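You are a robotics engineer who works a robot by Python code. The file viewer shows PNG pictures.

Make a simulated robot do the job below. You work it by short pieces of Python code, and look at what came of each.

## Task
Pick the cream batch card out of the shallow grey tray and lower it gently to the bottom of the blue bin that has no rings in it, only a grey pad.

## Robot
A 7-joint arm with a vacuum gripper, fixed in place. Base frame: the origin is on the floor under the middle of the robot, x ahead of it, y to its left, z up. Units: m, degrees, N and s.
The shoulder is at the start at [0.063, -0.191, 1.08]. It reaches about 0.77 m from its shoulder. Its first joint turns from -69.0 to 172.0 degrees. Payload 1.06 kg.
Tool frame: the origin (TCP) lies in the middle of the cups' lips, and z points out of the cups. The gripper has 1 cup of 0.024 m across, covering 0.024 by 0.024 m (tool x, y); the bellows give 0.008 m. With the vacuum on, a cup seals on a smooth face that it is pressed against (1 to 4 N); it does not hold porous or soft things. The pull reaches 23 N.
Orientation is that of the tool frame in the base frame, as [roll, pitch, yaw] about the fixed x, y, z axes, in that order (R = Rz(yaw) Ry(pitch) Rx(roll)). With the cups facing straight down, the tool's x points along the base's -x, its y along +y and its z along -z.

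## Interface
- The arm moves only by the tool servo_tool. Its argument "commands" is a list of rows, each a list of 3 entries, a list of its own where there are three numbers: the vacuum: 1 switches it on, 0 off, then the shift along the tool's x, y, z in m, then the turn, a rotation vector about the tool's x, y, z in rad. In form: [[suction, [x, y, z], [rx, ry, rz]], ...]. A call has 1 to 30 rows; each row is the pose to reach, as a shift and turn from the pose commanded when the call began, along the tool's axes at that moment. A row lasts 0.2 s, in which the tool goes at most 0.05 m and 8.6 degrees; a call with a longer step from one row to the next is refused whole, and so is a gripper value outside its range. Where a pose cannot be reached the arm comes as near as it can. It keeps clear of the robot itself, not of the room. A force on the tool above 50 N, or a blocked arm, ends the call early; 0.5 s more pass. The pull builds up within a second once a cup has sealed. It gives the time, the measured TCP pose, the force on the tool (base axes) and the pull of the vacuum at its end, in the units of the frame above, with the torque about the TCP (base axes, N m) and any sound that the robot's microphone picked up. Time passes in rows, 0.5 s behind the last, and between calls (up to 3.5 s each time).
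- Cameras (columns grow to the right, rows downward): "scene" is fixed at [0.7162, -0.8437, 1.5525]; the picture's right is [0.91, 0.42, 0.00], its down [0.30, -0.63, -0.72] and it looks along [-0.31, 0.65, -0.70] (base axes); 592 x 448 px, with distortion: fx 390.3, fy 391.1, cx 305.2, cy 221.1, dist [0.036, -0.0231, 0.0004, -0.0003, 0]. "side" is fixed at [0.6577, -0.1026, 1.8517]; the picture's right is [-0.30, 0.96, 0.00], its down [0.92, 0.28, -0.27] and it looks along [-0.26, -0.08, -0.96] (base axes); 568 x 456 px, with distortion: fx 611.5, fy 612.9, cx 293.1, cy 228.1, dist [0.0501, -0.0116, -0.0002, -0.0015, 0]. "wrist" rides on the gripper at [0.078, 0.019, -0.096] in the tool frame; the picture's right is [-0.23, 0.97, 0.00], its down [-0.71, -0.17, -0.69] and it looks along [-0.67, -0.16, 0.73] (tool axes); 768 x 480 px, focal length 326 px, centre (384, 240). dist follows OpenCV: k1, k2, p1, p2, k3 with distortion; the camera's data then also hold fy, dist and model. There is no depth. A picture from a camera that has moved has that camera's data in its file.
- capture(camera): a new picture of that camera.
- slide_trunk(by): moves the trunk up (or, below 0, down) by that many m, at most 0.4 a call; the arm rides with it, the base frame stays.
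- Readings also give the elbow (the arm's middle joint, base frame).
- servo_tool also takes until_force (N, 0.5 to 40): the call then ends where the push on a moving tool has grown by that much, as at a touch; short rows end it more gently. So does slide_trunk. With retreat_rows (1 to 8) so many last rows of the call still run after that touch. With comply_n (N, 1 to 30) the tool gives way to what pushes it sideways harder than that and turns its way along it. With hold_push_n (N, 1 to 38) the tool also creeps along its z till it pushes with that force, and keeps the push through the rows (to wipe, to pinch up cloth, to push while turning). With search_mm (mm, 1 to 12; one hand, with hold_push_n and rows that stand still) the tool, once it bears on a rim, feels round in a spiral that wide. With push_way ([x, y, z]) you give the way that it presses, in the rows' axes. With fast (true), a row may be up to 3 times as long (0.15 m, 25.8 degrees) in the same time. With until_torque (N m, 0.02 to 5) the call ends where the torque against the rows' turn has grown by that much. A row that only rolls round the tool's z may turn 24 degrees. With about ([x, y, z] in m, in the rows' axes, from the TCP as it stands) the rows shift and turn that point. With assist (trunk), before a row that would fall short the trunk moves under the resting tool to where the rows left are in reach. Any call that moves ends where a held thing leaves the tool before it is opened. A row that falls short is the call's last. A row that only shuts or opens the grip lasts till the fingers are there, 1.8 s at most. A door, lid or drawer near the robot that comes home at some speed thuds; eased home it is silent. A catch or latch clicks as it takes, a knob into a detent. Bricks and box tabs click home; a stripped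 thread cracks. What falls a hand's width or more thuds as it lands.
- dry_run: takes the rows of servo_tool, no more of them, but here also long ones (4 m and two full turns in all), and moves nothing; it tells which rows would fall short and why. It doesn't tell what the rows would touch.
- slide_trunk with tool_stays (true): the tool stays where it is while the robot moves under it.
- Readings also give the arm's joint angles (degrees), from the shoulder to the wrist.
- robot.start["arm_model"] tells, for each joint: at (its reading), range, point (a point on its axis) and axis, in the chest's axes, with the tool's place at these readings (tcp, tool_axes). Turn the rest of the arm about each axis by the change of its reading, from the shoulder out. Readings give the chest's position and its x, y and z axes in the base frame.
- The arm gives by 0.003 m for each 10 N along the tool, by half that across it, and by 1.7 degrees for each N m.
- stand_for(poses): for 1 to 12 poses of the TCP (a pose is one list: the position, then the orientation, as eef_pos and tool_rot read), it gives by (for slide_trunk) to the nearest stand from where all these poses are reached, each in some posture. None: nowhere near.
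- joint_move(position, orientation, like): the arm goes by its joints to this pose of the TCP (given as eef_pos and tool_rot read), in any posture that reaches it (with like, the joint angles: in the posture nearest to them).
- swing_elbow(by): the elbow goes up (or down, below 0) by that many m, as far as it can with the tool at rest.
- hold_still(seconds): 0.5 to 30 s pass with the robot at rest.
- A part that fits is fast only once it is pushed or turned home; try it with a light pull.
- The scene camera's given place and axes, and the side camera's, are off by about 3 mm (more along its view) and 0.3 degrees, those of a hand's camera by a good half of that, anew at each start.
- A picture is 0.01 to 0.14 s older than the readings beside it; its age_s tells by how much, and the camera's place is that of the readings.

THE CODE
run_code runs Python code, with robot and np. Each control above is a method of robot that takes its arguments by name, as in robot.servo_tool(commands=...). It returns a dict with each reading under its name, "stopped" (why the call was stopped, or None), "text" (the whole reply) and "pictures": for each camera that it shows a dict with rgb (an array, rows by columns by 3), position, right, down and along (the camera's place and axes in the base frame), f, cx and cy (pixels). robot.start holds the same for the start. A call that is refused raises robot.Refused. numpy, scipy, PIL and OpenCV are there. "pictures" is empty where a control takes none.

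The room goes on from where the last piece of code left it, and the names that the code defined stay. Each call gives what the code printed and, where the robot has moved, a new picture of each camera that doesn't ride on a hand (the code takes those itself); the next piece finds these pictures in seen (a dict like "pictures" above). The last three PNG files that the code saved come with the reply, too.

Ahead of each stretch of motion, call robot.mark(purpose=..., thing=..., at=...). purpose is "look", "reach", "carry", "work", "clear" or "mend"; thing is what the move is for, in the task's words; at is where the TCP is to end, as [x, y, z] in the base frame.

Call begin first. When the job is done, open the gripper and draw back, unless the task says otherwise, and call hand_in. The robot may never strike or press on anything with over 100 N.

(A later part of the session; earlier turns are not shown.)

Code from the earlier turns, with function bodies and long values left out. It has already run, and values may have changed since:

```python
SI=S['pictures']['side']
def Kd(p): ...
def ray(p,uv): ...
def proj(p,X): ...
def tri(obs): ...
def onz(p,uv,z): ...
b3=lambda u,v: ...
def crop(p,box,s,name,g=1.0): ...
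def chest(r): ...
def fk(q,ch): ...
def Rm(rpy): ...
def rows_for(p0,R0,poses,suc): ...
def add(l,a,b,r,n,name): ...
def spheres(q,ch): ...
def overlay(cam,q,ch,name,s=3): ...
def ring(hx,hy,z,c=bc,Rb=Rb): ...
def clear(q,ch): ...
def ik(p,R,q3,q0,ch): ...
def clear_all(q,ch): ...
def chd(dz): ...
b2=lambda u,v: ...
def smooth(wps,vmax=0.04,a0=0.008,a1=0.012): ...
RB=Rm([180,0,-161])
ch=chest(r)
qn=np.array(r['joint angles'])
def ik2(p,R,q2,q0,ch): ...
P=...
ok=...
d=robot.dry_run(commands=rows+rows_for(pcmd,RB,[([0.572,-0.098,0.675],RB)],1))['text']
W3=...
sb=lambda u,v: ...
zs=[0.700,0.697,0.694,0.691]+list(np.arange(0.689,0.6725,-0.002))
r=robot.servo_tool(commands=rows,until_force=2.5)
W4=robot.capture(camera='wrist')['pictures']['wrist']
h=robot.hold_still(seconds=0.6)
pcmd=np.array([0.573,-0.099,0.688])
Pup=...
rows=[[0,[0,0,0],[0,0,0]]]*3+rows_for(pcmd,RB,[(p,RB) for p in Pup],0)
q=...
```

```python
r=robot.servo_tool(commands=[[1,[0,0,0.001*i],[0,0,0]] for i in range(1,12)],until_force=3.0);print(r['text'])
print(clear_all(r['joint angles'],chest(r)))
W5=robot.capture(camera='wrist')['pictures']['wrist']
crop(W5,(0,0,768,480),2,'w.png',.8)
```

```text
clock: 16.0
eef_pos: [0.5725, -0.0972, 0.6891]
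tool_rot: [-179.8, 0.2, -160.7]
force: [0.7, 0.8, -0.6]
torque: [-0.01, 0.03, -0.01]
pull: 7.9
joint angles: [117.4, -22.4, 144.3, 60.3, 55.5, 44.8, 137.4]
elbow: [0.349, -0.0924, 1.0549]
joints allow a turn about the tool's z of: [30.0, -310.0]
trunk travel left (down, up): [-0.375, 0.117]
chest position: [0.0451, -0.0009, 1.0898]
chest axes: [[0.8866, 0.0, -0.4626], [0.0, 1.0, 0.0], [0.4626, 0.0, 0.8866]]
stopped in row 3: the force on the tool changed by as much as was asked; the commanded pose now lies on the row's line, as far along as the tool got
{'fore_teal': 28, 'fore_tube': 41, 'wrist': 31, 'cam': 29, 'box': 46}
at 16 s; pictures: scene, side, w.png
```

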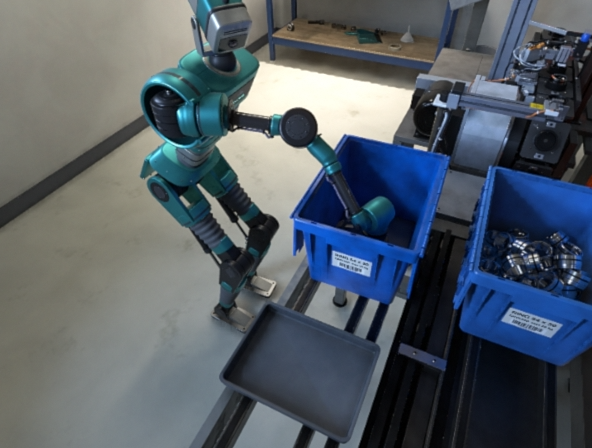

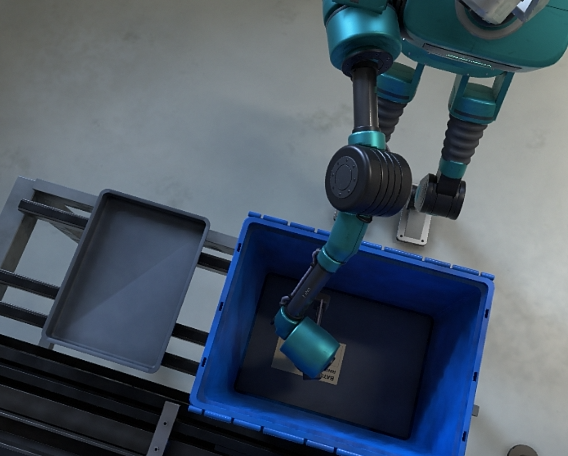

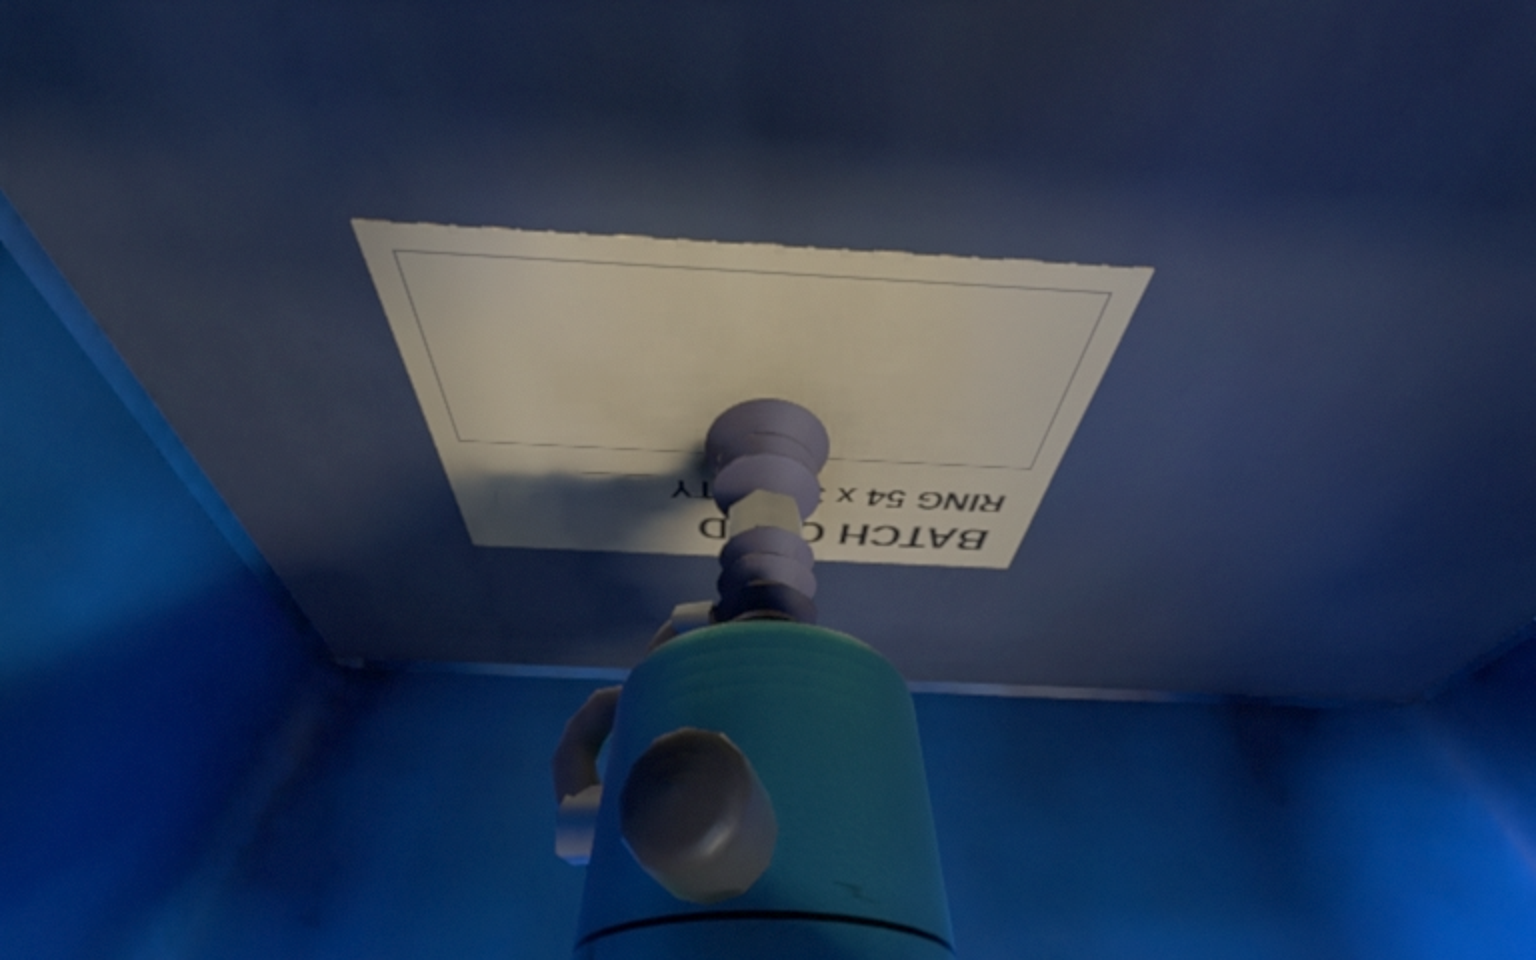

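```python
robot.mark(purpose='clear',thing='cream batch card',at=[float(x) for x in Pup[-1]])
rows=[[0,[0,0,0],[0,0,0]]]*4+rows_for(pcmd,RB,[(p,RB) for p in Pup],0)
d=robot.dry_run(commands=rows)['text'];print(d)
if 'every' in d:
    r=robot.servo_tool(commands=rows);print(r['text'],r['stopped'])
    W6=robot.capture(camera='wrist')['pictures']['wrist']
    crop(W6,(0,0,768,480),2,'w.png',.8)
```

```text
every row is in reach
clock: 20.0
eef_pos: [0.5827, -0.1638, 1.0206]
tool_rot: [-179.8, 0.2, -160.7]
force: [0.9, -0.3, -0.5]
torque: [0.02, -0.01, -0.01]
pull: 0.0
joint angles: [156.0, -21.4, 137.4, 70.6, 45.5, 77.8, 131.8]
elbow: [0.3028, -0.0988, 1.2415]
joints allow a turn about the tool's z of: [40.0, -310.0]
trunk travel left (down, up): [-0.375, 0.117]
chest position: [0.0452, -0.001, 1.0893]
chest axes: [[0.8863, 0.0, -0.4632], [0.0, 1.0, 0.0001], [0.4632, 0.0, 0.8863]] None
at 20 s; pictures: scene, side, w.png
```

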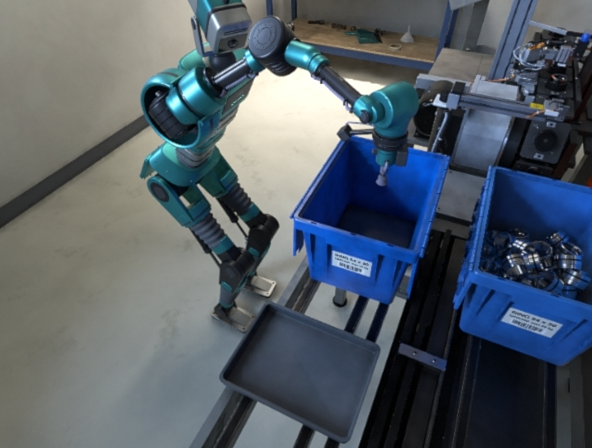

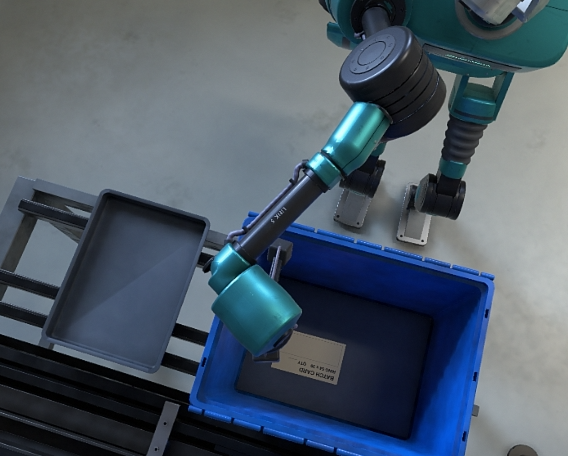

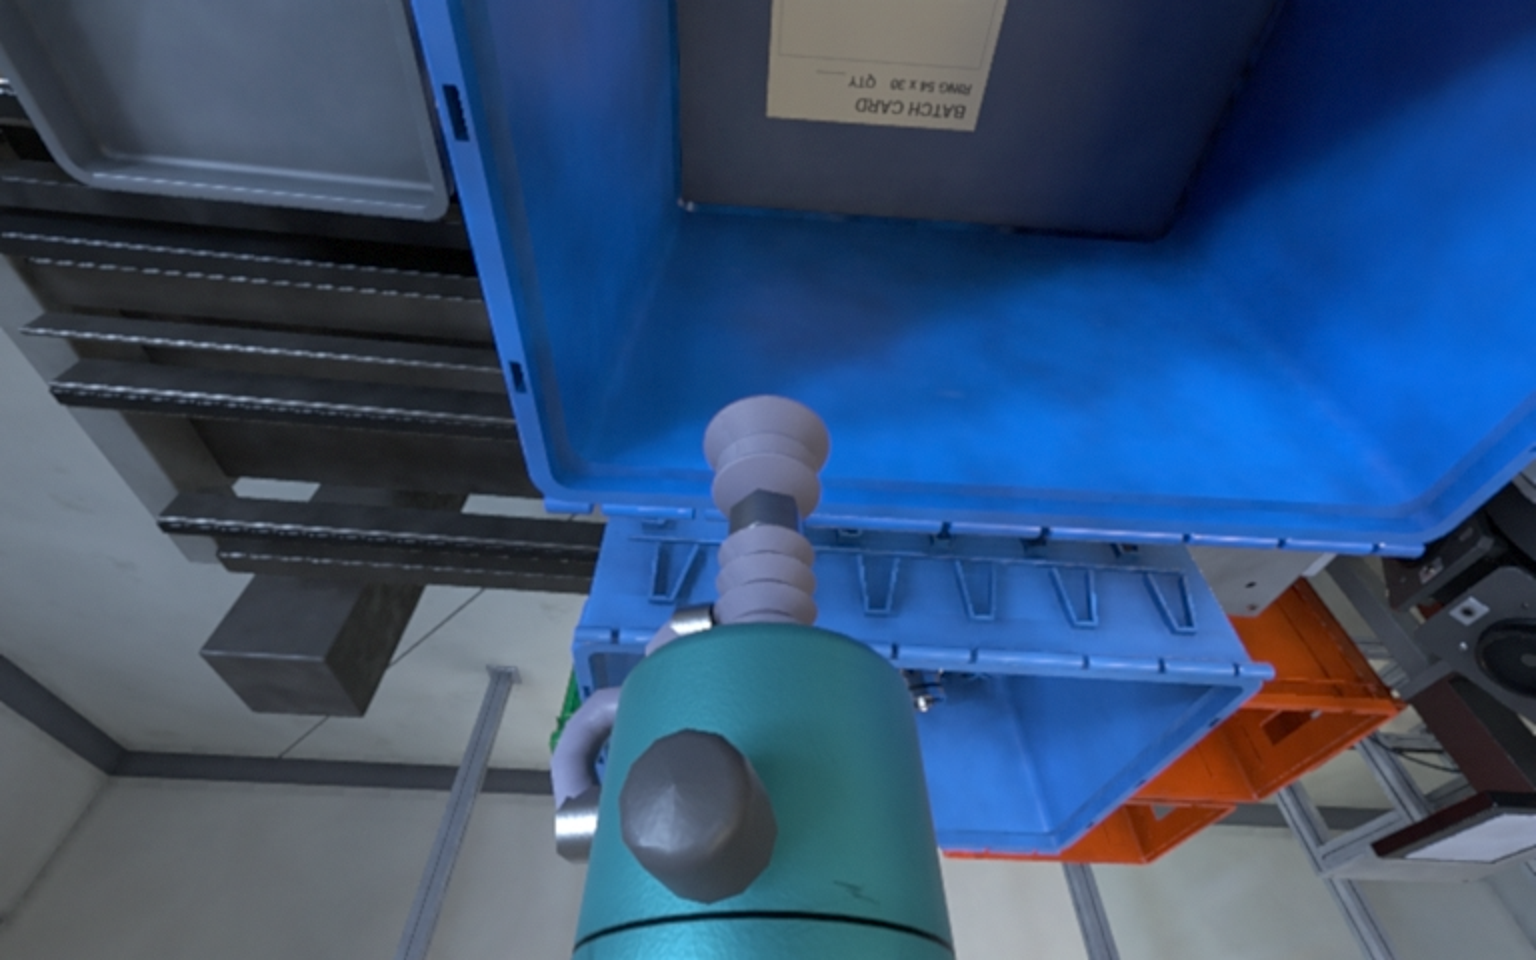

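Request:
hand_in()

```text
Handed in.
```

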